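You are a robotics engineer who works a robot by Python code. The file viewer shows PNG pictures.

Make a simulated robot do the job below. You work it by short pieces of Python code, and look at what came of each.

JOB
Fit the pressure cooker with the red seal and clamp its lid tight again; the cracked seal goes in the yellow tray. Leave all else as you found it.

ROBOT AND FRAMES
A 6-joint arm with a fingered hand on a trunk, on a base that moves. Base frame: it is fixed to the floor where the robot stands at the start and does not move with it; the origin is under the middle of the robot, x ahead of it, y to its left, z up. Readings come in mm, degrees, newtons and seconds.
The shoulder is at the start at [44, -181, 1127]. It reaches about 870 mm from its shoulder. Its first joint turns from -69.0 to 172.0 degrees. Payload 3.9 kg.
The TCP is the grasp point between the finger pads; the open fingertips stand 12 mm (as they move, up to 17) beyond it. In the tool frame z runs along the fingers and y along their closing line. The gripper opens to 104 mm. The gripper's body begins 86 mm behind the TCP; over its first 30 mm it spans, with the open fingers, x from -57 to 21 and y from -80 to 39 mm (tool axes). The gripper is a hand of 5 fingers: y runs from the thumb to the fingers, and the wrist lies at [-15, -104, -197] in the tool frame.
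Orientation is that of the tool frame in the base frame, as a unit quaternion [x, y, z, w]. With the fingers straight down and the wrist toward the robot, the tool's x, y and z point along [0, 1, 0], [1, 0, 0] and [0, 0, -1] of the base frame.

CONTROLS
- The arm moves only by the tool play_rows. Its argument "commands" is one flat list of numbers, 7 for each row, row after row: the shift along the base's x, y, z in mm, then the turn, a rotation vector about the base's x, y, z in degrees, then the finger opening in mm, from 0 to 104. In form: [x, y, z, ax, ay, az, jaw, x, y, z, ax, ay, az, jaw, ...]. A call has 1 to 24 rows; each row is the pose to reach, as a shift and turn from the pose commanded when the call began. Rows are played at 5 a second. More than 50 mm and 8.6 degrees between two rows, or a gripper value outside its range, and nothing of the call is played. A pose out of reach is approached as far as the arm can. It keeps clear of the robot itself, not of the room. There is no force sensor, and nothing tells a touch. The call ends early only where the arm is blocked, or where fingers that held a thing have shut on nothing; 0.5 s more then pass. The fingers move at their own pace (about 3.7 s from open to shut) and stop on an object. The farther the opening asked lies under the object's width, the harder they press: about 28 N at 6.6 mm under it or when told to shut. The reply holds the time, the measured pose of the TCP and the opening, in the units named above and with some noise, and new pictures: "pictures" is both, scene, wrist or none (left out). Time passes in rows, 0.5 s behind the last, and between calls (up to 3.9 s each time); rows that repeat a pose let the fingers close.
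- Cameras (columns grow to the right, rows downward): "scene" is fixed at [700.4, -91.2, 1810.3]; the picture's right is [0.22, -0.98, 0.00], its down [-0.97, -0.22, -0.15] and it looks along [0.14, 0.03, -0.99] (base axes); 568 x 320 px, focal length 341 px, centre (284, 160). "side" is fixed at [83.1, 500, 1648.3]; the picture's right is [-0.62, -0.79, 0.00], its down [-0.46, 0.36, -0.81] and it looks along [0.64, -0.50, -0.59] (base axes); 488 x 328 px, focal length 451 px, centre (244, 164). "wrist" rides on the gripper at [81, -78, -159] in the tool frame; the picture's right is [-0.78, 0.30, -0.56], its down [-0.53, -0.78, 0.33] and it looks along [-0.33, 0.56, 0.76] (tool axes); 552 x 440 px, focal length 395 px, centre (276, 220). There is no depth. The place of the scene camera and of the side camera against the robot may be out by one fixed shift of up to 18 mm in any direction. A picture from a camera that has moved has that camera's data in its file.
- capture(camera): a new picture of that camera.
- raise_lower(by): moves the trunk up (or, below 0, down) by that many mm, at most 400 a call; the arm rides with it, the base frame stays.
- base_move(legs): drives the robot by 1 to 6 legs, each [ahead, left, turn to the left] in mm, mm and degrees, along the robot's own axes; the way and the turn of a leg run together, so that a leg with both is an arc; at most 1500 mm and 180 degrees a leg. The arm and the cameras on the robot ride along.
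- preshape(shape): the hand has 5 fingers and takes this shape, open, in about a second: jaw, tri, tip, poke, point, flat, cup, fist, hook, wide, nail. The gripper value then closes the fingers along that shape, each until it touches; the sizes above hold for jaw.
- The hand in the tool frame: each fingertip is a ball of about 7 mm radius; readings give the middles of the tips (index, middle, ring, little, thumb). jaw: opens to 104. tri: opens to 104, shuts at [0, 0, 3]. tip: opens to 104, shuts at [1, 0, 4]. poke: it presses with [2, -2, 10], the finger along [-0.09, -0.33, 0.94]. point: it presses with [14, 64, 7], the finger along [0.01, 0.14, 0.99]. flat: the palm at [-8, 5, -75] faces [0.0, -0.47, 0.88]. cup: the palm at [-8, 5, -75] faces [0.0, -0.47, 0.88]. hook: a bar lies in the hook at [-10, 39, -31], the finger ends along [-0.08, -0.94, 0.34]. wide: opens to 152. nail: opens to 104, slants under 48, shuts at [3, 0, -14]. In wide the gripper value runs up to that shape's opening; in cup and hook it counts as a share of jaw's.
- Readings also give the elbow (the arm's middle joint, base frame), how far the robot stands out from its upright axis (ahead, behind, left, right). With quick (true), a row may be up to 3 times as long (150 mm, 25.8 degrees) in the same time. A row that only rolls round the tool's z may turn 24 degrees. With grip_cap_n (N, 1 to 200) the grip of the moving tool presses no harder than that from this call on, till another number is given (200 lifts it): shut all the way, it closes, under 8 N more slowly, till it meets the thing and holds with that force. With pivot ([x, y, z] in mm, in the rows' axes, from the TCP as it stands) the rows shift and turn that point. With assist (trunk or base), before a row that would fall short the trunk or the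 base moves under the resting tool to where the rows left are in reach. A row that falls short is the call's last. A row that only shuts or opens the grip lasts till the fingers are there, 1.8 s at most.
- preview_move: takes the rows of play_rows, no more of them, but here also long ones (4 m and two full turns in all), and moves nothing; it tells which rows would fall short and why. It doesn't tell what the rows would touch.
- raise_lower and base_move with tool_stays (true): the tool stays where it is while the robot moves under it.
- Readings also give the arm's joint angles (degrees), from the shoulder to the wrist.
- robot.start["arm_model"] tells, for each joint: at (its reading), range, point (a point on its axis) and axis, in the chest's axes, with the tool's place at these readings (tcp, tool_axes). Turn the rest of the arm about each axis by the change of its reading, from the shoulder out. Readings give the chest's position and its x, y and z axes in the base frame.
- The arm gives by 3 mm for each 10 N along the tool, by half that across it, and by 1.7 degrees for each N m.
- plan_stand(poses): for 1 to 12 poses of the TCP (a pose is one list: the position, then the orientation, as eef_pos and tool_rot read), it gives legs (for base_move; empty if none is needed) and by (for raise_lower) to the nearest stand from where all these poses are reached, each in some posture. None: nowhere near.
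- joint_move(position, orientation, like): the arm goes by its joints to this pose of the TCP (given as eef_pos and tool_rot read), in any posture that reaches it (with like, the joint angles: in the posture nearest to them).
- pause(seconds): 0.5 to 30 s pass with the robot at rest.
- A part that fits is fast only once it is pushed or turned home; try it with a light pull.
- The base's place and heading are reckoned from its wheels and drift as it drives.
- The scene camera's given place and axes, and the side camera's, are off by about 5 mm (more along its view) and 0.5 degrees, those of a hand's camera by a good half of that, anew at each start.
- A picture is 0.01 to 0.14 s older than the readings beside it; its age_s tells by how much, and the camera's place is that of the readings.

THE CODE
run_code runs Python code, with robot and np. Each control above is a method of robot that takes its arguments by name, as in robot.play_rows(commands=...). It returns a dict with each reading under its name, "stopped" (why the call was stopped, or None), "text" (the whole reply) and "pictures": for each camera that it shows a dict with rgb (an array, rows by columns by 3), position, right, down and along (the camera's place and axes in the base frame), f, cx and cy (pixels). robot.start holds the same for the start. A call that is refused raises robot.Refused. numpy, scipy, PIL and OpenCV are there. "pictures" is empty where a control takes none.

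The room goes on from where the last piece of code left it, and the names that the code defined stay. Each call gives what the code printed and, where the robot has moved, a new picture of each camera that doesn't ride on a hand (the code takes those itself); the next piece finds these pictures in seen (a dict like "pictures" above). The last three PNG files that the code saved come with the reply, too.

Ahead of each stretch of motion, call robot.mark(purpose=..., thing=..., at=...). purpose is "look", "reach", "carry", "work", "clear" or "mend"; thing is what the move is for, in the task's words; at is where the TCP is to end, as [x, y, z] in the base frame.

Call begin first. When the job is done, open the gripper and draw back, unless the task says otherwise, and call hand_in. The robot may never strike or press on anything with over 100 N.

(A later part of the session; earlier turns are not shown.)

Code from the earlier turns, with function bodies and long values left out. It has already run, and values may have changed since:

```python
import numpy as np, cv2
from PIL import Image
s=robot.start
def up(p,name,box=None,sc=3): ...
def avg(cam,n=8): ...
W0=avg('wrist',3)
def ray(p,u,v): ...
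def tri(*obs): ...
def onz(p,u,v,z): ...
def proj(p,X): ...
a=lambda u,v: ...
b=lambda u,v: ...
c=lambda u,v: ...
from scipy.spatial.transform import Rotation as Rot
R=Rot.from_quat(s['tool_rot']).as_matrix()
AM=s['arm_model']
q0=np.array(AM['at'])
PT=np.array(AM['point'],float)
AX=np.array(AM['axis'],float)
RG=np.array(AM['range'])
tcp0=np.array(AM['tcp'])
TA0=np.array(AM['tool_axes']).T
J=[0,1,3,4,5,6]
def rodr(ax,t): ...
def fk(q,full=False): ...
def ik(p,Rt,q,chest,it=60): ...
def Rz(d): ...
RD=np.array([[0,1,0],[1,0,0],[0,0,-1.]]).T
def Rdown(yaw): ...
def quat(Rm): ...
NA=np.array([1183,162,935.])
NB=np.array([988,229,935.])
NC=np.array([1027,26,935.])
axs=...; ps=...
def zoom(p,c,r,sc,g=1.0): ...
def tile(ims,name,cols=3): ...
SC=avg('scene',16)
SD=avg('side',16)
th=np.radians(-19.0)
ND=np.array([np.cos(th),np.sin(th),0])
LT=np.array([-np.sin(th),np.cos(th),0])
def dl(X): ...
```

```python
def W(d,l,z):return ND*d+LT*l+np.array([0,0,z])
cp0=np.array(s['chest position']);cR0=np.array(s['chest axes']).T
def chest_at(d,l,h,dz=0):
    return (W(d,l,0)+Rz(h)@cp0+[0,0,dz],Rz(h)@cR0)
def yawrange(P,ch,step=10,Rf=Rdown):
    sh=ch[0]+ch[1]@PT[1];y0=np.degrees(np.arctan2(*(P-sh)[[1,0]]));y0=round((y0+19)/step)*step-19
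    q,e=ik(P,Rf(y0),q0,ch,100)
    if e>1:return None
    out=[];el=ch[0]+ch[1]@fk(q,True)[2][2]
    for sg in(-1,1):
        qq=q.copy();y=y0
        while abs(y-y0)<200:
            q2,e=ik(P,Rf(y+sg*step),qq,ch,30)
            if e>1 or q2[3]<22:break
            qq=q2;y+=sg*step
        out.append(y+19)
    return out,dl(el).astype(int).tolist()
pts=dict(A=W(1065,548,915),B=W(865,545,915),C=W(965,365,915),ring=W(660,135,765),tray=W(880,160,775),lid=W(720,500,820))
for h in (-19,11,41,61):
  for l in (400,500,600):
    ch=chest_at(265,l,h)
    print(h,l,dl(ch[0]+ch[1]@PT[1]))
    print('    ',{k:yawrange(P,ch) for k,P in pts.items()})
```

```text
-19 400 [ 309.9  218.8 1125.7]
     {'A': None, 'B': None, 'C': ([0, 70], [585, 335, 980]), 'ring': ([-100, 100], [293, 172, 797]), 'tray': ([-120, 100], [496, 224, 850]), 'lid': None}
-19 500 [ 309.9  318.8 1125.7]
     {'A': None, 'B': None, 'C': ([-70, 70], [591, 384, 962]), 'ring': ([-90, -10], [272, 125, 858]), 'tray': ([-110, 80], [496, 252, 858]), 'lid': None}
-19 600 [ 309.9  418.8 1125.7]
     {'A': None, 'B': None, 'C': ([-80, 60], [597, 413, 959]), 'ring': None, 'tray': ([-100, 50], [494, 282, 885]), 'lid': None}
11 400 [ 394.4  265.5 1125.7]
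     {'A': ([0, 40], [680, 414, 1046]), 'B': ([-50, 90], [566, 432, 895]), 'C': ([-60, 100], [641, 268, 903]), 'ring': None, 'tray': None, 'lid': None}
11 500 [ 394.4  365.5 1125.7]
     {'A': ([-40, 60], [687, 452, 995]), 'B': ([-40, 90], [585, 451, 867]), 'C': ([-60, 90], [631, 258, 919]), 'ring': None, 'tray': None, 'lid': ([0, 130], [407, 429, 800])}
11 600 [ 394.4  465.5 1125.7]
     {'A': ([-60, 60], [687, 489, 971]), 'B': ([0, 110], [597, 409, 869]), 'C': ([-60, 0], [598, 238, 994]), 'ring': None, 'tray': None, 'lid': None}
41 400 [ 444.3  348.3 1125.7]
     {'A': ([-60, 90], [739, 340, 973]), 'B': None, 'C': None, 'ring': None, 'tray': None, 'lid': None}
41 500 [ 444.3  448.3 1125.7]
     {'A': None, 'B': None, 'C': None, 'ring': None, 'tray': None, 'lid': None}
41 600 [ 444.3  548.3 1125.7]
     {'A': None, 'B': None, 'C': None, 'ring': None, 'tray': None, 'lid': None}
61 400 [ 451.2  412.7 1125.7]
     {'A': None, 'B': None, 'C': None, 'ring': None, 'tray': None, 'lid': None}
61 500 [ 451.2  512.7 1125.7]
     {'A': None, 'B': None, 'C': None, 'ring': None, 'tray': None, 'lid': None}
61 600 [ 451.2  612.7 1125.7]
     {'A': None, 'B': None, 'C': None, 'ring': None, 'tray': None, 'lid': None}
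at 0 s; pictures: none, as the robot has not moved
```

```python
WR=TA0.T@(PT[5]-tcp0)
def sub1(ax,p,q):
    ax=ax/np.linalg.norm(ax);p=p-ax*(ax@p);q=q-ax*(ax@q)
    return np.arctan2(ax@np.cross(p,q),p@q)
def sub2(a1,a2,p,q):
    a1=a1/np.linalg.norm(a1);a2=a2/np.linalg.norm(a2);q=q*np.linalg.norm(p)/np.linalg.norm(q)
    c_=a1@a2;al=(c_*(a2@p)-a1@q)/(c_**2-1);be=(c_*(a1@q)-a2@p)/(c_**2-1);n=np.cross(a1,a2)
    g=(p@p-al*al-be*be-2*al*be*c_)/(n@n)
    if g<0:return []
    return [(sub1(a1,z,q),sub1(a2,p,z)) for z in(al*a1+be*a2+sg*np.sqrt(g)*n for sg in(1,-1))]
EL=np.linspace(17,144,255);ED=np.array([np.linalg.norm(PT[3]+rodr(AX[3],np.radians(e-q0[3]))@(PT[5]-PT[3])-PT[1]) for e in EL])
def wrap(x):return (x+180)%360-180
def ika(p,Rt,chest):
    cp,cR=chest;p=cR.T@(np.asarray(p)-cp);Rt=cR.T@Rt;w=p+Rt@WR-PT[1];d=np.linalg.norm(w)
    if d>ED[0] or d<ED[-1]:return []
    e=np.interp(-d,-ED,EL);R3=rodr(AX[3],np.radians(e-q0[3]));v=PT[3]+R3@(PT[5]-PT[3])-PT[1];out=[]
    for t1,t2 in sub2(AX[0],AX[1],v,w):
        Ra=rodr(AX[0],t1)@rodr(AX[1],t2)@R3;Rw=Ra.T@Rt@TA0.T
        for t4,t5 in sub2(AX[4],AX[5],AX[6],Rw@AX[6]):
            Rr=(rodr(AX[4],t4)@rodr(AX[5],t5)).T@Rw;t6=sub1(AX[6],AX[5],Rr@AX[5])
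            q=wrap(q0+np.degrees([t1,t2,0,0,t4,t5,t6]));q[3]=e
            if np.all(q>=RG[:,0]-1e-6) and np.all(q<=RG[:,1]+1e-6):out.append(q)
    return out
print(ika(s['eef_pos'],R,(cp0,cR0)))
def yawrange(P,ch,Rf=Rdown,step=10):
    best=None;runs=[]
    for y in range(-180,181,step):
        qs=[q for q in ika(P,Rf(y-19),ch) if q[3]>25]
        new=[]
        for q in qs:
            m=[r for r in runs if np.abs(r[2]-q).max()<35]
            new.append((min(r[0] for r in m) if m else y,y,q))
        runs=new
        for r in runs:
            if best is None or r[1]-r[0]>best[1]-best[0]:best=r[:2]
    return best
for dz in(0,100,200):
 for h in (0,15,30,45):
  for l in (400,500,600):
    ch=chest_at(268,l,h,dz)
    print(dz,h,l,dl(ch[0]+ch[1]@PT[1]).astype(int),{k:yawrange(P,ch) for k,P in pts.items()})
```

```text
[array([  44.83703284,   33.37566361,    0.        ,  101.99237329,
         34.04106093, -100.52723412,    6.79194495]), array([-27.38529526, 128.93319736,   0.        , 101.99237329,
        89.12583283, -14.14548128,  41.41780548]), array([ -27.38529526,  128.93319736,    0.        ,  101.99237329,
        -90.89408266,   14.14133079, -138.56213002])]
0 0 400 [ 369  243 1125] {'A': None, 'B': (40, 90), 'C': (-50, 100), 'ring': (-180, -80), 'tray': (-60, 110), 'lid': None}
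0 0 500 [ 369  343 1125] {'A': (-20, 40), 'B': (0, 70), 'C': (-40, 100), 'ring': (-180, -110), 'tray': (-70, 100), 'lid': (30, 70)}
0 0 600 [ 369  443 1125] {'A': (-50, 50), 'B': (30, 80), 'C': (-50, 90), 'ring': None, 'tray': (-110, -20), 'lid': (40, 110)}
0 15 400 [ 406  274 1125] {'A': (-30, 50), 'B': (-10, 100), 'C': (-10, 100), 'ring': None, 'tray': (-160, -50), 'lid': (30, 100)}
0 15 500 [ 406  374 1125] {'A': (-50, 70), 'B': (30, 100), 'C': (-130, 100), 'ring': None, 'tray': (-150, -90), 'lid': (90, 170)}
0 15 600 [ 406  474 1125] {'A': (-70, 70), 'B': (70, 180), 'C': (-140, -30), 'ring': None, 'tray': (-130, -110), 'lid': (-180, -70)}
0 30 400 [ 434  315 1125] {'A': (-50, 80), 'B': (80, 180), 'C': (-160, -20), 'ring': None, 'tray': (-180, -150), 'lid': (110, 180)}
0 30 500 [ 434  415 1125] {'A': (-50, 80), 'B': (-180, 0), 'C': (-180, -70), 'ring': None, 'tray': (130, 180), 'lid': (-180, -60)}
0 30 600 [ 434  515 1125] {'A': (-90, 60), 'B': (-180, -60), 'C': (-160, -110), 'ring': None, 'tray': (-160, -160), 'lid': None}
0 45 400 [ 450  360 1125] {'A': (-70, 70), 'B': (-180, -20), 'C': (-180, -110), 'ring': None, 'tray': None, 'lid': (-170, -50)}
0 45 500 [ 450  460 1125] {'A': (-90, -30), 'B': (-170, -90), 'C': None, 'ring': None, 'tray': (160, 160), 'lid': None}
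0 45 600 [ 450  560 1125] {'A': (-100, -70), 'B': None, 'C': None, 'ring': None, 'tray': (50, 50), 'lid': None}
100 0 400 [ 369  243 1225] {'A': None, 'B': (40, 130), 'C': (-90, 100), 'ring': (-70, 0), 'tray': (-100, 110), 'lid': (70, 100)}
100 0 500 [ 369  343 1225] {'A': (-10, 30), 'B': (-10, 110), 'C': (-70, 90), 'ring': (-140, -70), 'tray': (-140, 80), 'lid': (20, 110)}
100 0 600 [ 369  443 1225] {'A': (-40, 40), 'B': (-60, 100), 'C': (-80, 80), 'ring': (90, 180), 'tray': (-120, 50), 'lid': (-40, 120)}
100 15 400 [ 406  274 1225] {'A': (-20, 50), 'B': (-40, 120), 'C': (-50, 120), 'ring': (-180, -100), 'tray': (40, 140), 'lid': (30, 120)}
100 15 500 [ 406  374 1225] {'A': (-50, 60), 'B': (-30, 120), 'C': (-50, 120), 'ring': None, 'tray': (-120, -40), 'lid': (-30, 140)}
100 15 600 [ 406  474 1225] {'A': (-70, 60), 'B': (-20, 120), 'C': (-110, -20), 'ring': None, 'tray': (-130, -60), 'lid': (110, 180)}
100 30 400 [ 434  315 1225] {'A': (-50, 70), 'B': (0, 170), 'C': (-120, -10), 'ring': None, 'tray': (-180, -80), 'lid': (-40, 150)}
100 30 500 [ 434  415 1225] {'A': (-70, 80), 'B': (-180, 10), 'C': (-140, -60), 'ring': None, 'tray': (-170, -110), 'lid': (-180, -20)}
100 30 600 [ 434  515 1225] {'A': (-90, 80), 'B': (-180, -40), 'C': (-140, -100), 'ring': None, 'tray': (-140, -110), 'lid': (-170, -50)}
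100 45 400 [ 450  360 1225] {'A': (-70, 80), 'B': (-180, -10), 'C': (-160, -90), 'ring': None, 'tray': (110, 180), 'lid': (-180, -10)}
100 45 500 [ 450  460 1225] {'A': (-90, -20), 'B': (-180, -70), 'C': (-170, -150), 'ring': None, 'tray': (-160, -150), 'lid': (-140, -50)}
100 45 600 [ 450  560 1225] {'A': (-100, -60), 'B': None, 'C': (-160, -160), 'ring': (110, 120), 'tray': (-130, -130), 'lid': None}
200 0 400 [ 369  243 1325] {'A': None, 'B': (20, 120), 'C': (-80, 80), 'ring': (-100, 160), 'tray': (-110, 70), 'lid': (50, 140)}
200 0 500 [ 369  343 1325] {'A': None, 'B': (-80, 140), 'C': (-90, 80), 'ring': (-130, 20), 'tray': (-100, 50), 'lid': (10, 130)}
200 0 600 [ 369  443 1325] {'A': (-20, 20), 'B': (-80, 130), 'C': (-100, 70), 'ring': (-170, 180), 'tray': (-90, 20), 'lid': (-90, 130)}
200 15 400 [ 406  274 1325] {'A': None, 'B': (-70, 150), 'C': (-100, 100), 'ring': (-110, 40), 'tray': (-130, 90), 'lid': (10, 150)}
200 15 500 [ 406  374 1325] {'A': (-30, 40), 'B': (-60, 140), 'C': (-90, 100), 'ring': (-30, 180), 'tray': (-120, 10), 'lid': (-80, 150)}
200 15 600 [ 406  474 1325] {'A': (-50, 50), 'B': (-50, 140), 'C': (-120, 80), 'ring': (10, 180), 'tray': (-100, -10), 'lid': (-70, 160)}
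200 30 400 [ 434  315 1325] {'A': (-30, 50), 'B': (-40, 150), 'C': (-60, 120), 'ring': (-100, -10), 'tray': (-150, 90), 'lid': (-60, 170)}
200 30 500 [ 434  415 1325] {'A': (-60, 60), 'B': (-40, 150), 'C': (-80, -30), 'ring': (80, 180), 'tray': (-130, 0), 'lid': (-60, 180)}
200 30 600 [ 434  515 1325] {'A': (-70, 60), 'B': (-120, -10), 'C': (-110, -70), 'ring': (-180, -110), 'tray': (-110, -20), 'lid': (-60, 30)}
200 45 400 [ 450  360 1325] {'A': (-50, 70), 'B': (-80, 30), 'C': (-100, -60), 'ring': (-180, -90), 'tray': (-150, -30), 'lid': (-40, 180)}
200 45 500 [ 450  460 1325] {'A': (-70, 70), 'B': (-180, -30), 'C': (-150, -100), 'ring': (80, 180), 'tray': (-130, -50), 'lid': (-50, 40)}
200 45 600 [ 450  560 1325] {'A': (-80, -20), 'B': (-180, -110), 'C': (-140, -120), 'ring': (-180, -150), 'tray': (-100, -30), 'lid': (-160, -70)}
at 0 s; pictures: none, as the robot has not moved
```

```python
robot.mark(purpose='reach',thing='pressure cooker wing nut',at=[988,229,1050])
r=robot.raise_lower(by=130);print(r['text'])
W1=avg('wrist',3);up(W1,'c.png',None,2)
```

```text
time: 2.2
eef_pos: [569.1, -391.4, 1065.3]
tool_rot: [0.707, 0.707, -0.001, -0.001]
opening: 103.5
shape: jaw
fingertips: [[5.4, 57.5, 3.1], [-11.0, 59.3, 4.2], [-28.2, 58.9, -0.2], [-43.2, 57.0, -18.9], [-0.2, -58.4, 1.9]]
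joint angles: [43.2, 28.2, 0.0, 94.8, 28.3, -99.3, 2.1]
elbow: [233.1, -339.8, 1063.0]
trunk travel left (down, up): [-366.0, 91.0]
robot x, y, heading: [-0.6, -1.2, 0.2]
stands out: [646.0, 284.0, 284.0, 453.0]
chest position: [-20.9, -4.4, 1262.3]
chest axes: [[0.9997, 0.0001, -0.0248], [0.0, 1.0, 0.0033], [0.0248, -0.0033, 0.9997]]
at 2 s; pictures: scene, side, c.png
```

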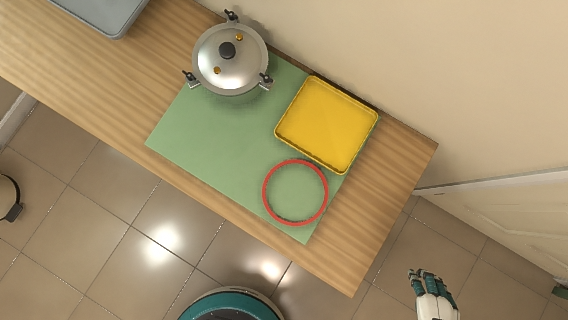

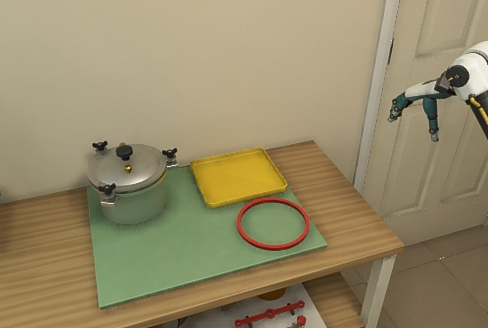

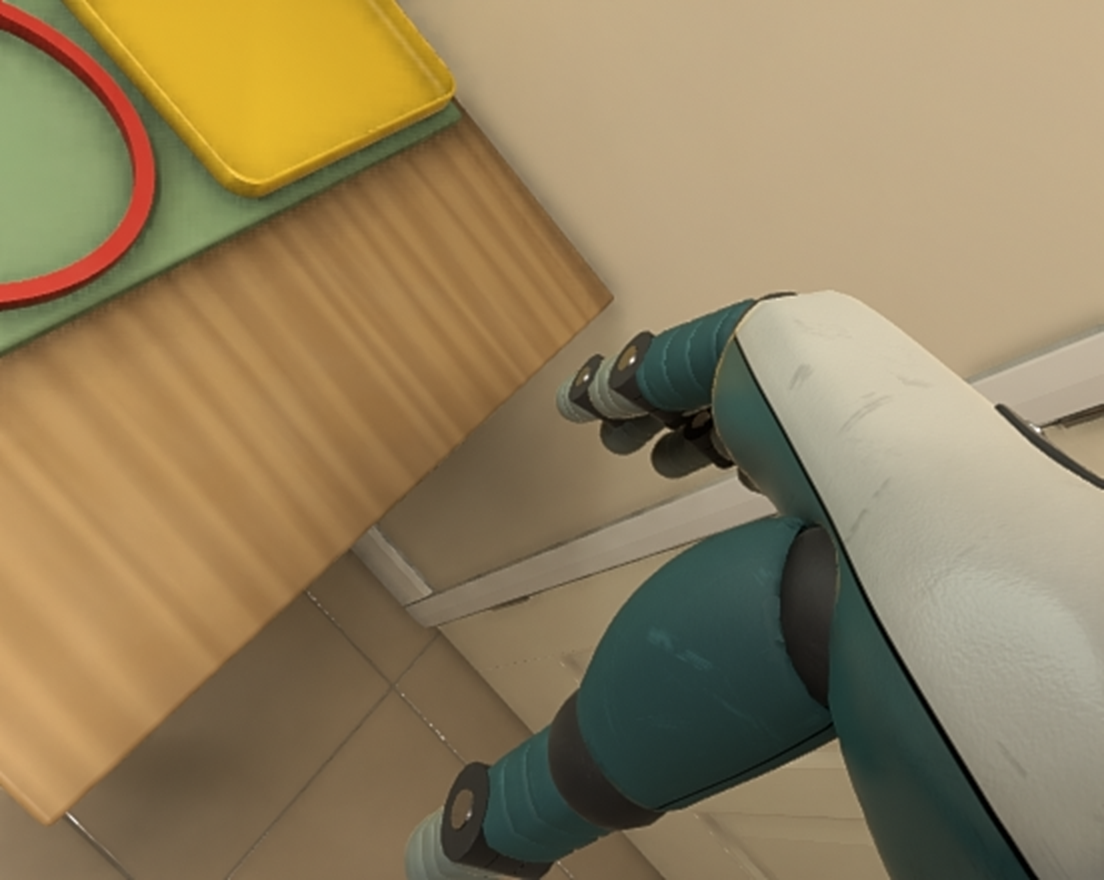

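```python
def chest_at(d,l,h,dz=0):
    x=7.5-.218*dz;p=max(7.5-.0467*dz,-3)
    return (W(d,l,0)+Rz(h)@np.array([x,-3.5,1130+1.02*dz]),Rz(h)@Rot.from_euler('y',p,degrees=True).as_matrix())
def yawruns(P,ch,Rf=Rdown,step=10,minspan=60):
    done=[];runs=[]
    for y in range(-180,181,step):
        qs=[q for q in ika(P,Rf(y-19),ch) if q[3]>28 and abs(q[5])<113]
        new=[];used=set()
        for q in qs:
            m=[i for i,r in enumerate(runs) if np.abs(r[2]-q).max()<35];used|=set(m)
            new.append((min(runs[i][0] for i in m) if m else y,y,q))
        done+=[r for i,r in enumerate(runs) if i not in used];runs=new
    done+=runs
    o={}
    for r in done:
        k='U' if r[2][1]>85 else 'D'
        if r[1]-r[0]>=minspan and (k not in o or r[1]-r[0]>o[k][1]-o[k][0]):o[k]=r[:2]
    return ' '.join(f'{k}{v}' for k,v in sorted(o.items()))
pts=dict(A=W(1065,548,915),B=W(865,545,915),C=W(965,365,915),ring=W(830,135,765),ringL=W(748,228,765),tray=W(970,250,775),lid=W(745,470,820),nut=W(850,330,775),knob=W(965,485,990))
for dz in(130,200):
 for h in (5,12,20):
  for l in (520,580,640,700):
    ch=chest_at(270,l,h,dz)
    print(dz,h,l,dl(ch[0]+ch[1]@PT[1]).astype(int),' | '.join(k+' '+yawruns(P,ch,minspan=20) for k,P in pts.items()))
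c1=lambda u,v:(W1,u/2-.5,v/2-.5)
print(dl(tri(c(716,221),c1(613,298))[0]),dl(tri(c(78,846),c1(52,825))[0]),dl(tri(c(548,5),c1(461,119))[0]))
```

```text
130 5 520 [ 358  361 1263] A  | B D(-60, 120) | C D(-100, 80) U(-20, 10) | ring D(-140, 70) | ringL D(-80, 140) | tray D(-70, 30) | lid D(-70, 120) | nut D(-90, 120) | knob D(-60, 90)
130 5 580 [ 358  421 1263] A D(-20, 20) | B D(-50, 110) U(40, 80) | C D(-100, 70) U(-40, 10) | ring D(-130, 50) | ringL D(-100, 20) | tray D(-70, 20) | lid D(-70, 130) | nut D(-100, 100) | knob D(-60, 90) U(30, 70)
130 5 640 [ 358  481 1263] A D(-30, 20) | B D(-50, 110) U(0, 40) | C D(-100, 60) U(-40, 0) | ring D(-110, 30) | ringL D(-120, -10) U(-120, -10) | tray D(-60, 0) | lid D(-60, 130) U(40, 60) | nut D(-110, 90) | knob D(-60, 90) U(-20, 70)
130 5 700 [ 358  541 1263] A D(-40, 20) | B D(-50, 110) U(-40, 40) | C D(-100, 50) U(-50, 0) | ring D(-100, 0) | ringL D(-170, -30) | tray  | lid D(-60, 140) U(-60, 80) | nut D(-130, 70) | knob D(-60, 80) U(-50, 10)
130 12 520 [ 377  373 1263] A D(-20, 30) | B D(-50, 120) U(40, 90) | C D(-70, 90) U(-50, 20) | ring D(-150, 10) | ringL D(60, 160) | tray D(-80, 40) | lid D(-60, 130) | nut D(-80, 140) | knob D(-40, 100) U(40, 80)
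130 12 580 [ 377  433 1263] A D(-40, 40) | B D(-40, 120) U(0, 50) | C D(-70, 80) U(-60, 20) | ring D(-130, 0) | ringL D(60, 170) | tray D(-80, 30) | lid D(-60, 140) U(40, 70) | nut D(-90, 120) | knob D(-40, 100) U(-30, 20)
130 12 640 [ 377  493 1263] A D(-50, 40) | B D(-40, 120) U(-40, 50) | C D(-90, 70) U(-60, 10) | ring D(-120, -10) | ringL D(50, 180) | tray D(-70, 10) | lid D(70, 150) U(80, 100) | nut D(-110, 100) | knob D(-40, 100) U(-70, 20)
130 12 700 [ 377  553 1263] A D(-50, 40) | B D(-40, 120) U(-90, 40) | C D(-110, 60) U(-70, 0) | ring D(-100, -20) | ringL D(-170, -70) | tray D(-60, -20) | lid D(100, 150) | nut D(-140, 10) | knob D(-50, 90) U(-90, 20)
130 20 520 [ 397  389 1263] A D(-40, 50) | B D(-30, 130) U(-10, 60) | C D(-60, 100) U(-70, 30) | ring D(-160, -50) | ringL D(90, 180) | tray D(-90, 50) | lid D(-50, 150) U(50, 80) | nut D(-80, 160) | knob D(-30, 120) U(-50, 30)
130 20 580 [ 397  449 1263] A D(-50, 50) | B D(-30, 130) U(-40, 60) | C D(-70, -10) U(-80, -10) | ring D(-140, -60) | ringL D(-180, -70) | tray D(-90, 30) | lid D(-50, 20) U(100, 120) | nut D(-90, 30) U(-90, 30) | knob D(-30, 120) U(-90, 40)
130 20 640 [ 397  509 1263] A D(-60, 50) | B D(70, 130) U(-110, 10) | C D(-80, -40) U(-80, -40) | ring D(-130, -60) | ringL D(70, 180) | tray D(-80, 20) | lid D(120, 170) | nut D(-120, -30) | knob D(-100, 0) U(-100, 0)
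130 20 700 [ 397  569 1263] A D(-70, 50) | B D(100, 130) U(-130, -30) | C D(-100, -50) U(-100, -50) | ring D(-110, -30) | ringL D(-180, -110) | tray D(-70, -10) | lid D(130, 180) U(-80, -50) | nut D(-150, -50) | knob D(-110, -30) U(-110, -30)
200 5 520 [ 344  355 1336] A  | B D(-80, 120) | C D(-80, 60) | ring D(-110, 40) | ringL D(-130, 120) | tray  | lid D(-80, 140) | nut D(-100, 80) | knob D(-70, 80)
200 5 580 [ 344  415 1336] A  | B D(-80, 120) | C D(-80, 60) | ring D(-100, 20) | ringL D(-160, 90) | tray  | lid D(-80, 140) | nut D(-110, 70) | knob D(-80, 80)
200 5 640 [ 344  475 1336] A  | B D(-70, 130) | C D(-80, 50) | ring D(-80, -10) | ringL D(-150, 10) | tray  | lid D(-80, 140) | nut D(-100, 60) | knob D(-90, 70)
200 5 700 [ 344  535 1336] A  | B D(-70, 120) | C D(-80, 30) | ring  | ringL D(-130, 0) | tray  | lid D(-80, 150) | nut D(-100, 40) | knob D(-90, 70)
200 12 520 [ 364  365 1336] A  | B D(-70, 130) | C D(-90, 70) | ring D(-110, 50) | ringL D(-130, 170) | tray D(-40, 10) | lid D(-80, 150) | nut D(-110, 90) | knob D(-80, 90)
200 12 580 [ 364  425 1336] A  | B D(-60, 140) | C D(-90, 60) | ring D(-100, 0) | ringL D(-160, 20) | tray  | lid D(-70, 150) | nut D(-120, 80) | knob D(-80, 90) U(0, 20)
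200 12 640 [ 364  485 1336] A  | B D(-60, 140) | C D(-90, 50) | ring D(-90, -20) | ringL D(-160, 10) | tray  | lid D(-80, 150) | nut D(-110, 60) | knob D(-80, 80) U(-20, 10)
200 12 700 [ 364  545 1336] A D(-20, 0) | B D(-60, 140) | C D(-90, 40) | ring D(-60, -40) | ringL D(-140, 0) | tray  | lid D(-80, 160) | nut D(-110, 50) | knob D(-80, 80) U(-40, 10)
200 20 520 [ 385  380 1336] A D(-10, 20) | B D(-60, 150) | C D(-100, 80) | ring D(-120, 0) | ringL D(-140, 30) | tray D(-60, 20) | lid D(-70, 160) | nut D(-130, 100) | knob D(-60, 100) U(-20, 30)
200 20 580 [ 385  440 1336] A D(-30, 30) | B D(-50, 140) | C D(-100, 70) | ring D(-110, -10) | ringL D(-150, 20) | tray D(-50, 0) | lid D(-70, 160) | nut D(-130, 90) | knob D(-60, 100) U(-40, 30)
200 20 640 [ 385  500 1336] A D(-40, 30) | B D(-50, 140) U(10, 50) | C D(-100, 60) | ring D(-100, -20) | ringL D(-160, 10) | tray  | lid D(-70, 170) | nut D(-130, 20) | knob D(-60, 90) U(-50, 30)
200 20 700 [ 385  560 1336] A D(-40, 20) | B D(-60, 140) U(-60, 70) | C D(-100, 50) | ring D(-70, -40) | ringL D(-150, -10) | tray  | lid D(-80, 180) | nut D(-120, 0) | knob D(-70, 90) U(-70, 20)
[1105.3 -165.9  761.3] [ 571.4 -169.7  769.2] [1081.2   26.4  774.2]
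at 2 s; pictures: none, as the robot has not moved
```

```python
goal=W(272,610,0)[:2];print(goal)
x,y,h=r['robot x, y, heading']
d=Rz(-h-6)[:2,:2]@(W(185,435,0)[:2]-[x,y])
r=robot.base_move(legs=[[float(d[0]),float(d[1]),12-h]]);print(r['text'])
x,y,h=r['robot x, y, heading'];print(dl(np.array([x,y,0])))
W2=avg('wrist',4);up(W2,'c.png',None,2.5)
```

```text
[455.77762678 488.2117931 ]
time: 5.9
eef_pos: [958.2, 83.6, 1068.1]
tool_rot: [0.633, 0.774, 0.0, -0.002]
opening: 103.5
shape: jaw
fingertips: [[5.4, 57.5, 3.1], [-11.0, 59.3, 4.2], [-28.2, 58.9, -0.2], [-43.2, 57.0, -18.9], [-0.2, -58.4, 1.9]]
joint angles: [43.2, 28.4, 0.0, 95.0, 28.6, -99.3, 2.3]
elbow: [619.3, 68.1, 1065.7]
trunk travel left (down, up): [-366.0, 91.0]
robot x, y, heading: [324.3, 355.6, 11.2]
stands out: [646.0, 314.0, 292.0, 453.0]
chest position: [301.3, 346.5, 1262.5]
chest axes: [[0.9802, 0.1963, -0.0246], [-0.1963, 0.9805, 0.0031], [0.0248, 0.0018, 0.9997]]
[190.9 441.8   0. ]
at 6 s; pictures: scene, side, c.png
```

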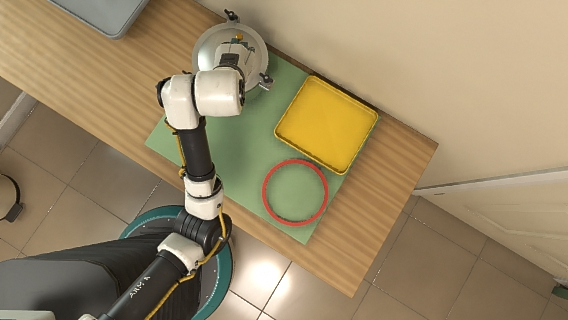

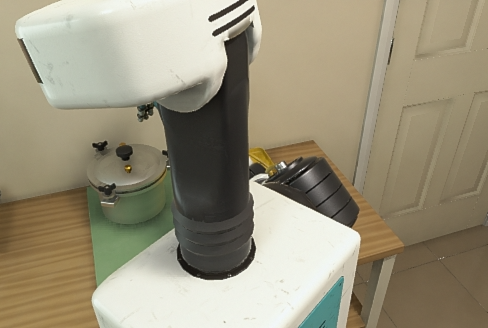

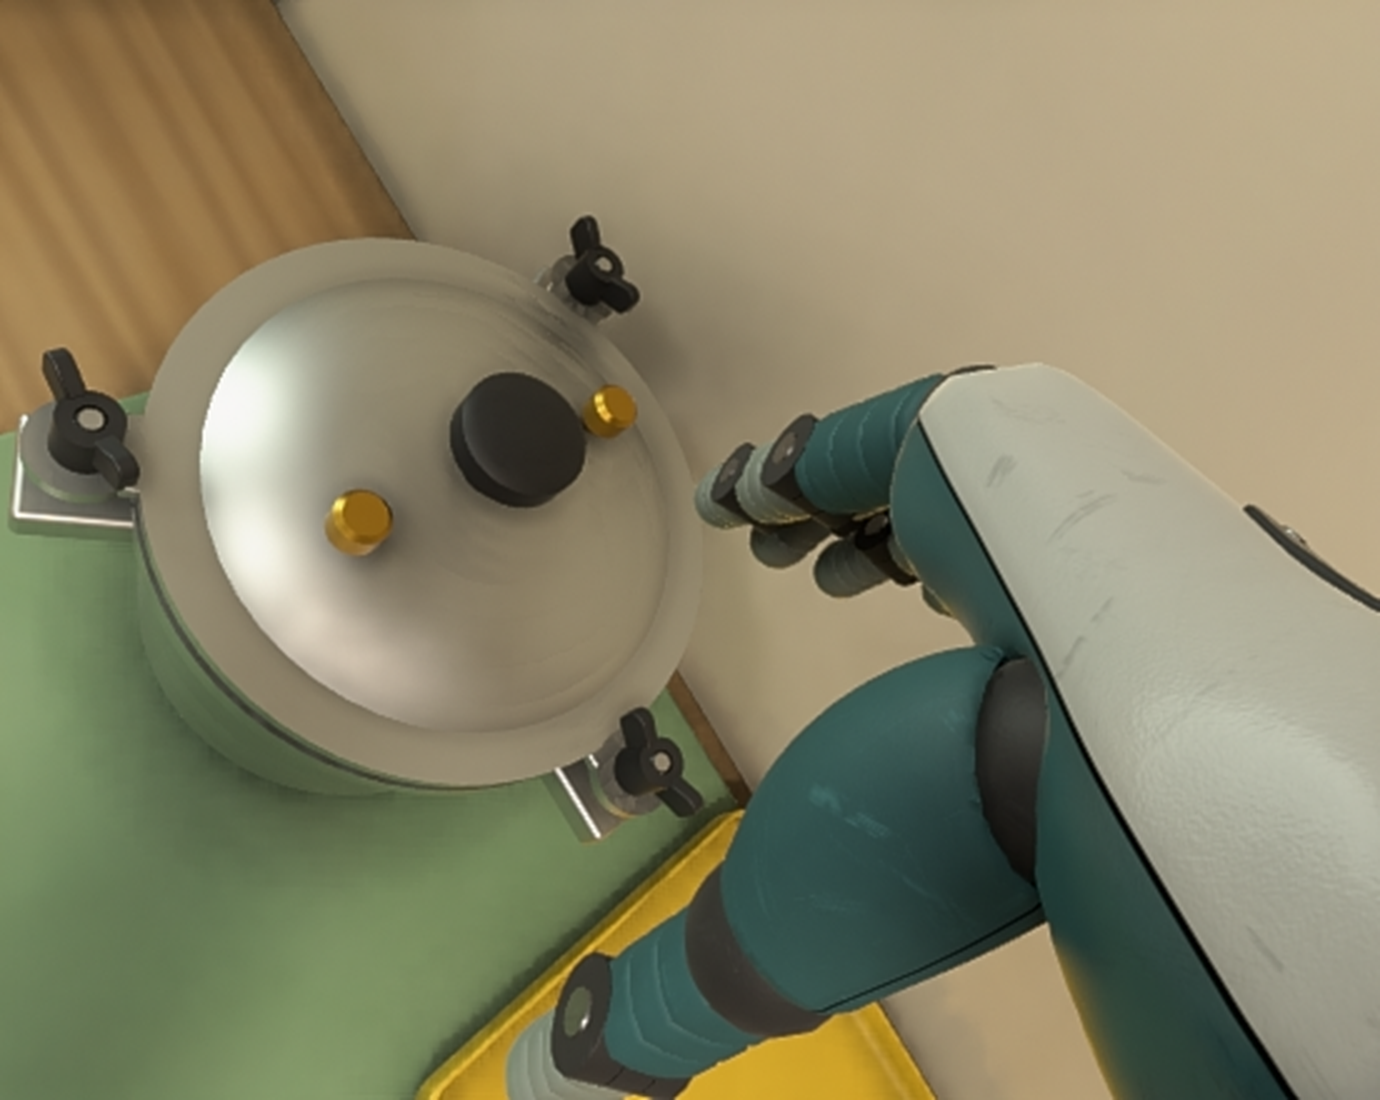

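```python
tile([zoom(W2,(238,108),30,10,.6),zoom(W2,(34,174),30,10,.6).resize((600,600)),zoom(W2,(258,308),30,10,.6)],'a.png')
up(W2,'b.png',(0,125,90,225),10)
c2=lambda u,v:(W2,u/2.5-.5,v/2.5-.5)
for z in (915,925,935,945):
    P=[onz(*c2(*uv),z) for uv in((603,265),(90,419),(662,762))]
    Q=[onz(SC,150+u/7-.5,v/7-.5,z) for u,v in((567,97),(273,527),(815,541))]
    print(z,[dl(p) for p in P],[round(np.linalg.norm(P[i]-P[i-1]),1) for i in range(3)])
    print('   ',[dl(p) for p in Q],[round(np.linalg.norm(Q[i]-Q[i-1]),1) for i in range(3)])
for z in (750,760):print([dl(onz(*c2(*uv),z)) for uv in((277,0),(417,238),(680,672),(750,790),(935,1100))])
```

```text
915 [array([1076.5,  545.2,  915. ]), array([859.3, 545.8, 915. ]), array([967.7, 356.4, 915. ])] [np.float64(217.9), np.float64(217.2), np.float64(218.2)]
    [array([1082.3,  559.3,  915. ]), array([868.4, 558.8, 915. ]), array([975.1, 374.1, 915. ])] [np.float64(214.0), np.float64(213.9), np.float64(213.4)]
925 [array([1066.6,  541.2,  925. ]), array([856.4, 541.7, 925. ]), array([961.4, 358.4, 925. ])] [np.float64(210.9), np.float64(210.3), np.float64(211.3)]
    [array([1077.9,  554.7,  925. ]), array([866.4, 554.2, 925. ]), array([971.9, 371.5, 925. ])] [np.float64(211.6), np.float64(211.5), np.float64(211.0)]
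935 [array([1056.8,  537.2,  935. ]), array([853.5, 537.7, 935. ]), array([955. , 360.5, 935. ])] [np.float64(204.0), np.float64(203.3), np.float64(204.3)]
    [array([1073.6,  550. ,  935. ]), array([864.5, 549.5, 935. ]), array([968.8, 368.9, 935. ])] [np.float64(209.2), np.float64(209.1), np.float64(208.6)]
945 [array([1046.9,  533.2,  945. ]), array([850.6, 533.7, 945. ]), array([948.6, 362.5, 945. ])] [np.float64(197.0), np.float64(196.3), np.float64(197.3)]
    [array([1069.2,  545.4,  945. ]), array([862.5, 544.9, 945. ]), array([965.6, 366.3, 945. ])] [np.float64(206.9), np.float64(206.7), np.float64(206.2)]
[array([1122.2,  825.7,  750. ]), array([1118.5,  660.4,  750. ]), array([1116.7,  358. ,  750. ]), array([1115.3,  276.2,  750. ]), array([1112.2,   61.2,  750. ])]
[array([1114.8,  817.2,  760. ]), array([1111.2,  655.4,  760. ]), array([1109.4,  359.3,  760. ]), array([1108. ,  279.2,  760. ]), array([1105. ,   68.7,  760. ])]
at 6 s; pictures: a.png, b.png
```

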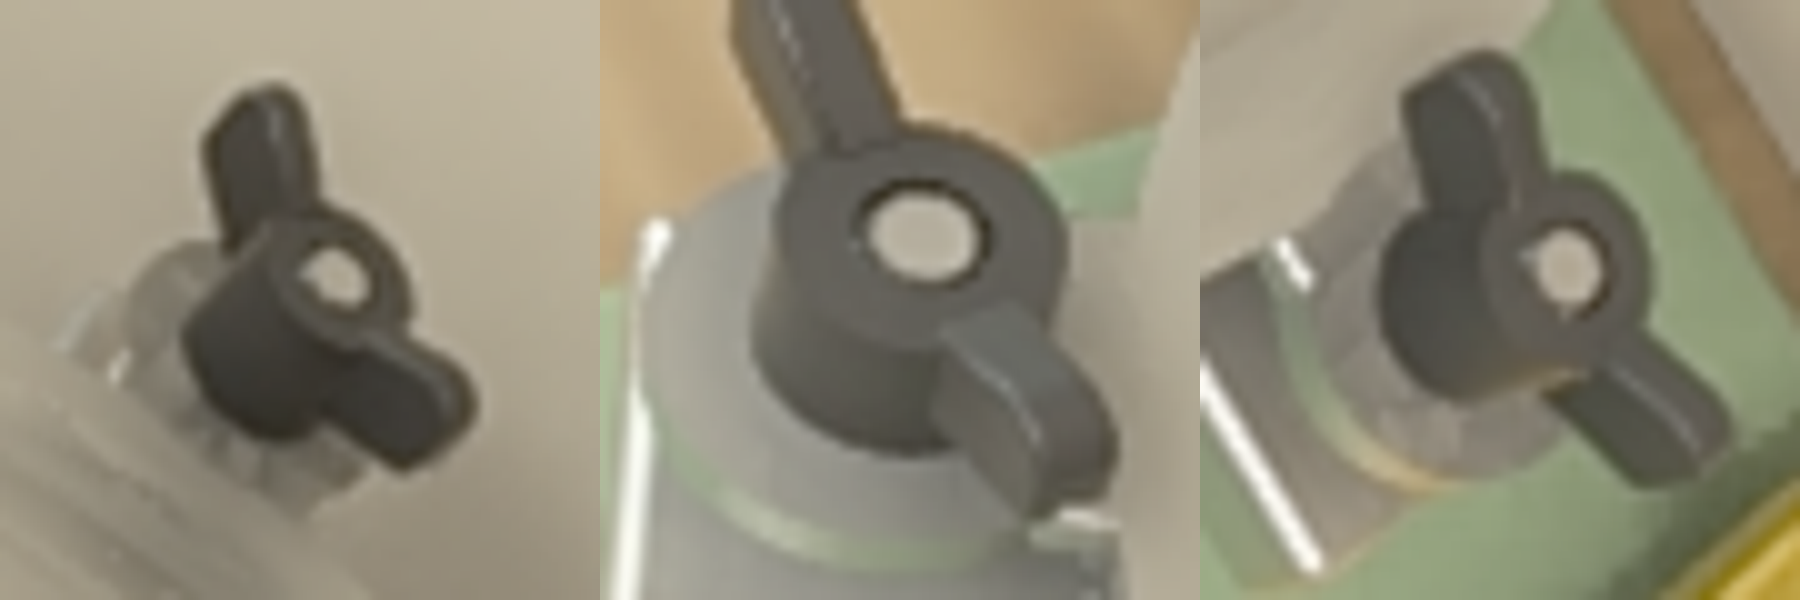

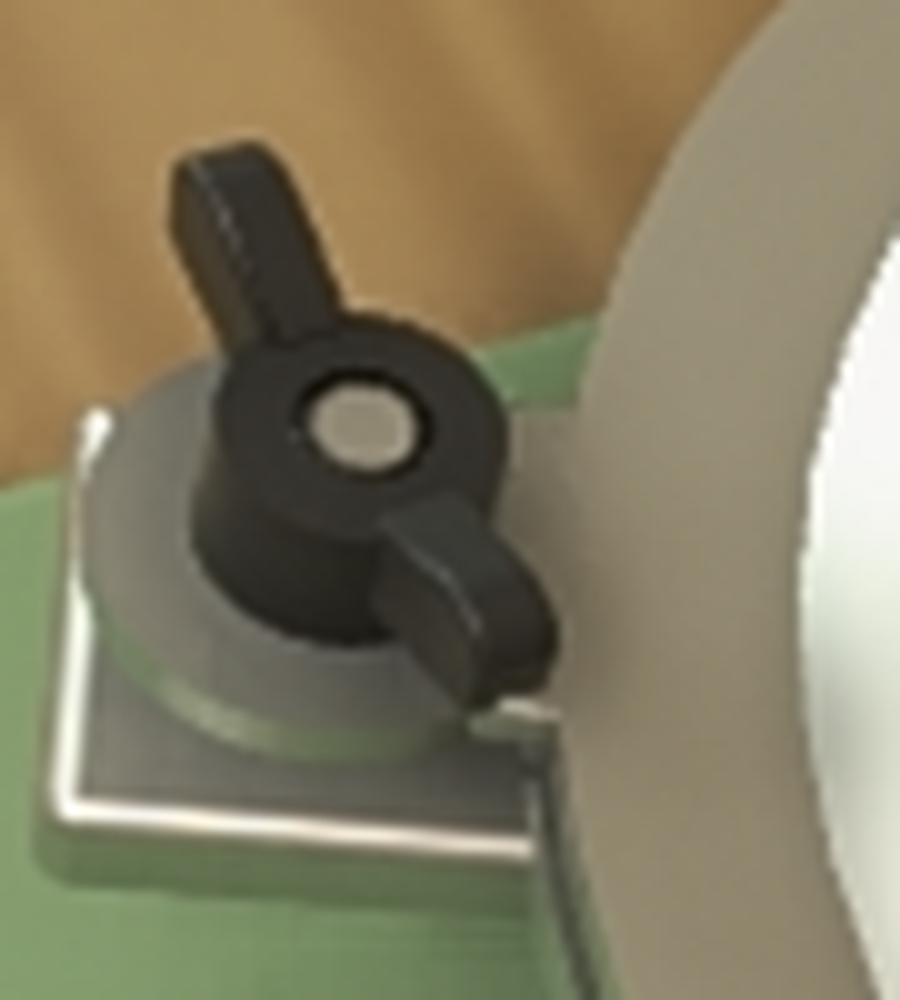

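```python
x,y,h=r['robot x, y, heading']
d=Rz(-h-.5)[:2,:2]@(W(268,618,0)[:2]-[x,y])
r=robot.base_move(legs=[[float(d[0]),float(d[1]),1.0]]);print(r['text'])
x,y,h=r['robot x, y, heading'];print(dl(np.array([x,y,0])))
W3=avg('wrist',4);up(W3,'c.png',None,2.5)
```

```text
time: 8.0
eef_pos: [1094.3, 237.4, 1068.3]
tool_rot: [0.627, 0.779, -0.002, -0.002]
opening: 103.5
shape: jaw
fingertips: [[5.4, 57.5, 3.1], [-11.0, 59.3, 4.2], [-28.2, 58.9, -0.2], [-43.2, 57.0, -18.9], [-0.2, -58.4, 1.9]]
joint angles: [43.3, 28.2, 0.0, 94.8, 28.5, -99.3, 2.3]
elbow: [753.8, 215.9, 1068.5]
trunk travel left (down, up): [-366.0, 91.0]
robot x, y, heading: [452.2, 497.4, 12.5]
stands out: [647.0, 314.0, 289.0, 452.0]
chest position: [434.8, 490.2, 1262.3]
chest axes: [[0.9767, 0.2132, -0.0256], [-0.2133, 0.977, 0.0026], [0.0255, 0.0029, 0.9997]]
[265.6 617.5   0. ]
at 8 s; pictures: scene, side, c.png
```

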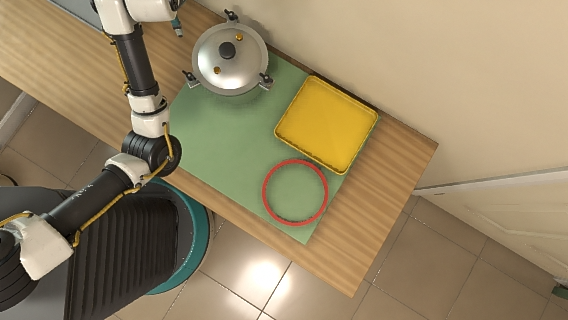

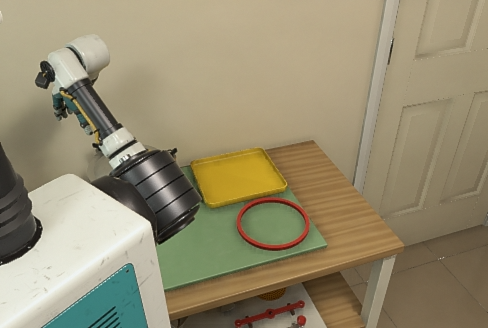

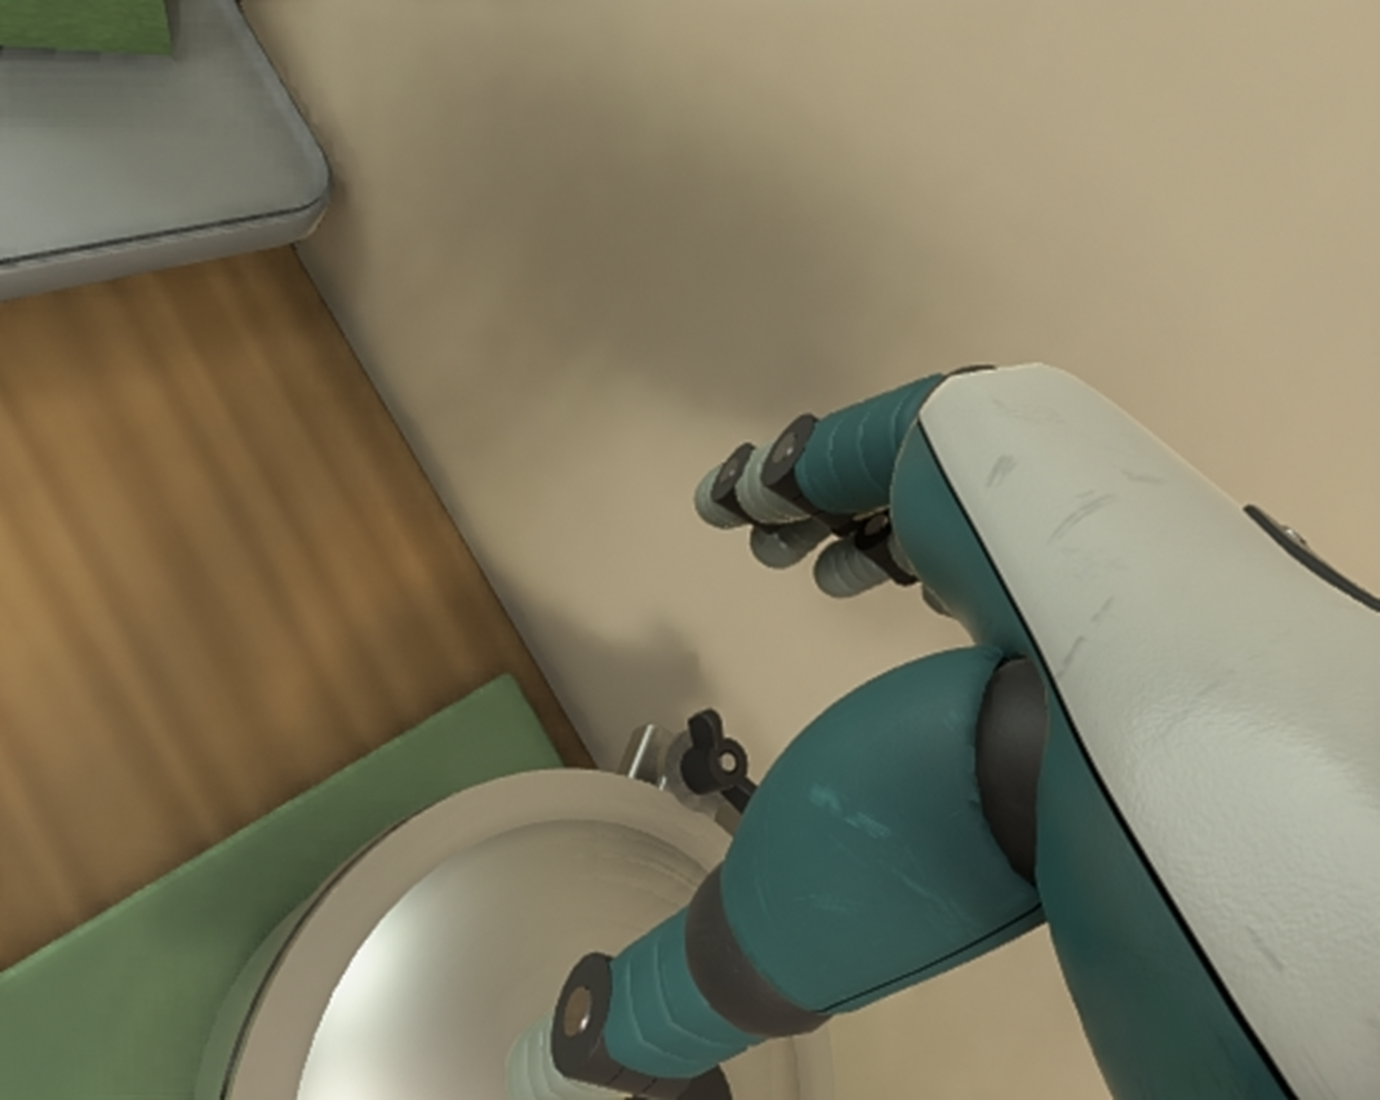

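```python
c3=lambda u,v:(W3,u/2.5-.5,v/2.5-.5)
print('A',dl(tri(c2(603,265),c3(727,761))[0]),tri(c2(603,265),c3(727,761))[1],dl(onz(*c3(727,761),924)))
for nm,(u1,u2) in dict(A=((587,220),(634,297)),B=((56,353),(129,473)),C=((640,712),(696,800))).items():
    p1,p2=onz(*c2(*u1),932),onz(*c2(*u2),932);v=dl(p1-p2)
    print(nm,dl((p1+p2)/2),np.linalg.norm(v),np.degrees(np.arctan2(v[1],v[0]))-90)
print([dl(onz(*c3(*uv),750)) for uv in((295,245),(598,770))])
cs=[robot.capture(camera='wrist') for _ in range(10)]
print(cs[0].keys(),cs[0]['text'])
print(np.std([q['pictures']['wrist']['position'] for q in cs],0),np.std([q['pictures']['wrist']['along'] for q in cs],0))
Rm=Rot.from_quat(r['tool_rot']).as_matrix()
print(Rm.T@(W3['position']-r['eef_pos']),Rm.T@W3['right'],Rm.T@W3['down'],Rm.T@W3['along'])
print(R.T@(W0['position']-s['eef_pos']),R.T@W0['right'],R.T@W0['down'],R.T@W0['along'])
CH=(np.array(r['chest position']),np.array(r['chest axes']).T)
pts=dict(A=W(1067,541,920),B=W(856,541,920),C=W(961,358,920),ring=W(830,135,772),ringL=W(748,228,772),tray=W(970,250,780),lid=W(745,470,820),nut=W(850,330,775),knob=W(961,480,990))
print(' | '.join(k+' '+yawruns(P,CH,step=5,minspan=20) for k,P in pts.items()))
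print(robot.preview_move(commands=[0,0,-20,0,0,0,104])['text'])
```

```text
A [1061.3  538.9  930.9] [0.3, 0.3] [1066.6  537.   924. ]
A [1065.5  540.2  932. ] 37.9 0.0
B [855.8 540.4 932. ] 39.800502509390505 -0.2879160665570879
C [960.3 360.1 932. ] 37.00662102921584 1.0838449074367134
[array([1119.1,  866.8,  750. ]), array([1115.1,  536. ,  750. ])]
dict_keys(['stopped', 'text', 'taken', 'pictures']) taken
[0.00000000e+00 5.68434189e-14 2.27373675e-13] [0.00000000e+00 2.77555756e-17 1.11022302e-16]
[  82.50244285  -78.5725964  -157.91046203] [-0.77715606  0.29366853 -0.55653305] [-0.53357286 -0.77650105  0.33524808] [-0.33368379  0.55745004  0.76017411]
[  80.81084032  -78.63589102 -156.77494931] [-0.77479178  0.29840931 -0.55731753] [-0.53696531 -0.77597448  0.33103979] [-0.33369258  0.55584858  0.761444  ]
A D(-45, 40) | B D(-35, 120) U(-35, 55) | C D(-80, 80) U(-70, 15) | ring D(-130, -5) | ringL D(60, 180) | tray D(-75, 20) | lid D(-55, 145) U(-55, 70) | nut D(-100, 105) | knob D(-45, 105) U(-65, 30)
every row is in reach
fingertips at the last pose, as now bent (base frame): [[1148.0, 257.0, 1047.0], [1153.0, 241.0, 1046.0], [1156.0, 224.0, 1050.0], [1157.0, 209.0, 1069.0], [1035.0, 226.0, 1048.0]]
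at 8 s; pictures: scene, side
```

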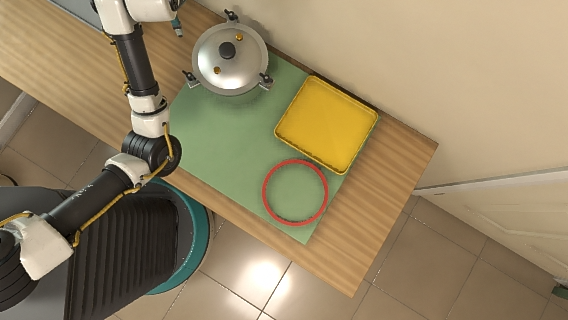

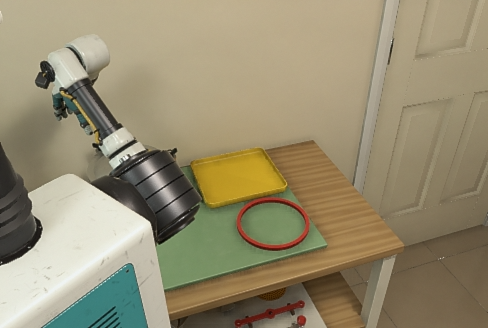

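```python
def RY(yaw,pitch=0,roll=0):
    # yaw in table axes; pitch>0 leans the hand back (fingertips forward); roll about tool y
    return Rdown(yaw-19)@Rot.from_euler('x',-pitch,degrees=True).as_matrix()@Rot.from_euler('y',roll,degrees=True).as_matrix()
CMD=dict(p=np.array(r['eef_pos'],float),R=Rot.from_quat(r['tool_rot']).as_matrix(),j=104.)
LOG=[];PICS=[]
def path_rows(wps,v=40,w=8.2,ease=True):
    # wps: (p,R,jaw[,v]) ; straight pieces, eased at both ends
    P=[(CMD['p'],CMD['R'],CMD['j'])]+[x[:3] for x in wps];T=[0]
    for i,x in enumerate(wps):
        vv=x[3] if len(x)>3 else v
        T.append(T[-1]+max(np.linalg.norm(P[i+1][0]-P[i][0])/vv,np.degrees(Rot.from_matrix(P[i+1][1]@P[i][1].T).magnitude())/w,1e-3))
    n=int(np.ceil(T[-1]+(1 if ease and T[-1]>1.5 else 0)))
    wt=np.ones(n)
    if ease and T[-1]>1.5: wt[0]=wt[-1]=.5
    ts=np.cumsum(wt)/wt.sum()*T[-1];out=[]
    for t in ts:
        i=min(np.searchsorted(T,t-1e-9)-1,len(wps)-1);i=max(i,0);f=(t-T[i])/(T[i+1]-T[i])
        rv=Rot.from_matrix(P[i+1][1]@P[i][1].T).as_rotvec()
        out.append((P[i][0]+f*(P[i+1][0]-P[i][0]),Rot.from_rotvec(rv*f).as_matrix()@P[i][1],P[i+1][2]))
    return out
def flat(poses):
    rows=[];prev=np.zeros(3)
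    for p,Rm,j in poses:
        rv=Rot.from_matrix(Rm@CMD['R'].T).as_rotvec(degrees=True)
        rows+=[*(p-CMD['p']),*rv,j]
    return [float(round(x,4)) for x in rows]
def yaw_of(Rm):return float(wrap(np.degrees(np.arctan2(Rm[1,1],Rm[0,1]))+19))
def show(r):
    Rm=Rot.from_quat(r['tool_rot']).as_matrix()
    print('t',r['time'],'stopped',r['stopped'],'cmd',dl(CMD['p']),'yaw %.1f'%yaw_of(CMD['R']),'err',dl(np.array(r['eef_pos'])-CMD['p']),Rot.from_matrix(Rm@CMD['R'].T).as_rotvec(degrees=True).round(1),'open',r['opening'])
    print('   q',r['joint angles'],'elbow',dl(np.array(r['elbow'])),'trunk',r['trunk travel left (down, up)'],'tips',r['fingertips'][0],r['fingertips'][4])
def play(poses,**kw):
    global r
    for k in range(0,len(poses),24):
        ch=poses[k:k+24];rows=flat(ch)
        pv=robot.preview_move(commands=rows)['text']
        if not pv.startswith('every row is in reach'): raise RuntimeError(pv)
        r=robot.play_rows(commands=rows,**kw)
        CMD.update(p=np.array(ch[-1][0],float),R=ch[-1][1],j=ch[-1][2]);LOG.append((dict(CMD),r))
        if r['stopped']: print(r['text']);raise RuntimeError(r['stopped'])
    show(r);return r
def go(wps,v=40,w=8.2,ease=True,**kw):return play(path_rows(wps,v,w,ease),**kw)
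def snap(name=None,sc=2.5,box=None):
    p=avg('wrist',3);p['cmd']=dict(CMD);p['r']=r;PICS.append(p)
    if name:up(p,name,box,sc)
    print('pic',len(PICS)-1,'cam in cmd tool',(CMD['R'].T@(p['position']-CMD['p'])).round(1),(CMD['R'].T@p['along']).round(4),(CMD['R'].T@p['right']).round(4))
    return p
snap()
B=W(856,538,924)
robot.mark(purpose='reach',thing='near wing nut',at=B.round().tolist())
r=robot.preshape(shape='tip');print(r['text'])
go([(B+[0,0,75],RY(-25),44)])
print(r['text'])
p=snap('c.png')
```

```text
pic 0 cam in cmd tool [  82.5  -78.6 -157.9] [-0.3337  0.5575  0.7602] [-0.7772  0.2937 -0.5565]
time: 8.9
eef_pos: [1093.7, 237.0, 1068.7]
tool_rot: [0.627, 0.779, -0.001, -0.002]
opening: 103.4
shape: tip
fingertips: [[1.8, 57.5, 3.0], [-9.0, -2.9, -45.4], [-24.4, -7.2, -52.8], [-37.1, -8.5, -55.6], [-0.2, -58.4, 1.9]]
joint angles: [43.3, 28.2, 0.0, 94.8, 28.4, -99.3, 2.3]
elbow: [753.8, 215.9, 1068.5]
trunk travel left (down, up): [-366.0, 91.0]
robot x, y, heading: [452.2, 497.3, 12.5]
stands out: [637.0, 314.0, 289.0, 453.0]
chest position: [432.1, 488.3, 1261.9]
chest axes: [[0.9767, 0.2131, -0.0246], [-0.2131, 0.977, 0.0032], [0.0247, 0.0021, 0.9997]]
t 11.7 stopped None cmd [856. 538. 999.] yaw -25.0 err [-3.1  1.2  1.9] [0.1 0.  0.4] open 43.9
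   q [25.1, 13.3, 0.0, 112.2, -18.1, -111.9, 42.6] elbow [549.  488.9 980.9] trunk [-366.0, 91.0] tips [0.2, 28.8, 4.6] [0.4, -28.9, 2.9]
time: 11.7
eef_pos: [982.0, 232.1, 1000.9]
tool_rot: [0.919, 0.394, 0.0, -0.001]
opening: 43.9
shape: tip
fingertips: [[0.2, 28.8, 4.6], [-9.2, -4.6, -47.6], [-25.0, -7.1, -55.1], [-36.8, -8.3, -61.8], [0.4, -28.9, 2.9]]
joint angles: [25.1, 13.3, 0.0, 112.2, -18.1, -111.9, 42.6]
elbow: [678.3, 283.5, 980.9]
joints allow a turn about the tool's z of: [10.0, -140.0]
trunk travel left (down, up): [-366.0, 91.0]
robot x, y, heading: [452.2, 497.3, 12.5]
stands out: [500.0, 314.0, 289.0, 426.0]
chest position: [431.5, 489.6, 1262.1]
chest axes: [[0.9767, 0.2131, -0.0242], [-0.2131, 0.977, 0.0025], [0.0241, 0.0027, 0.9997]]
pic 1 cam in cmd tool [  79.1  -82.2 -159.6] [-0.3334  0.5578  0.7601] [-0.7746  0.2975 -0.558 ]
at 12 s; pictures: scene, side, c.png
```

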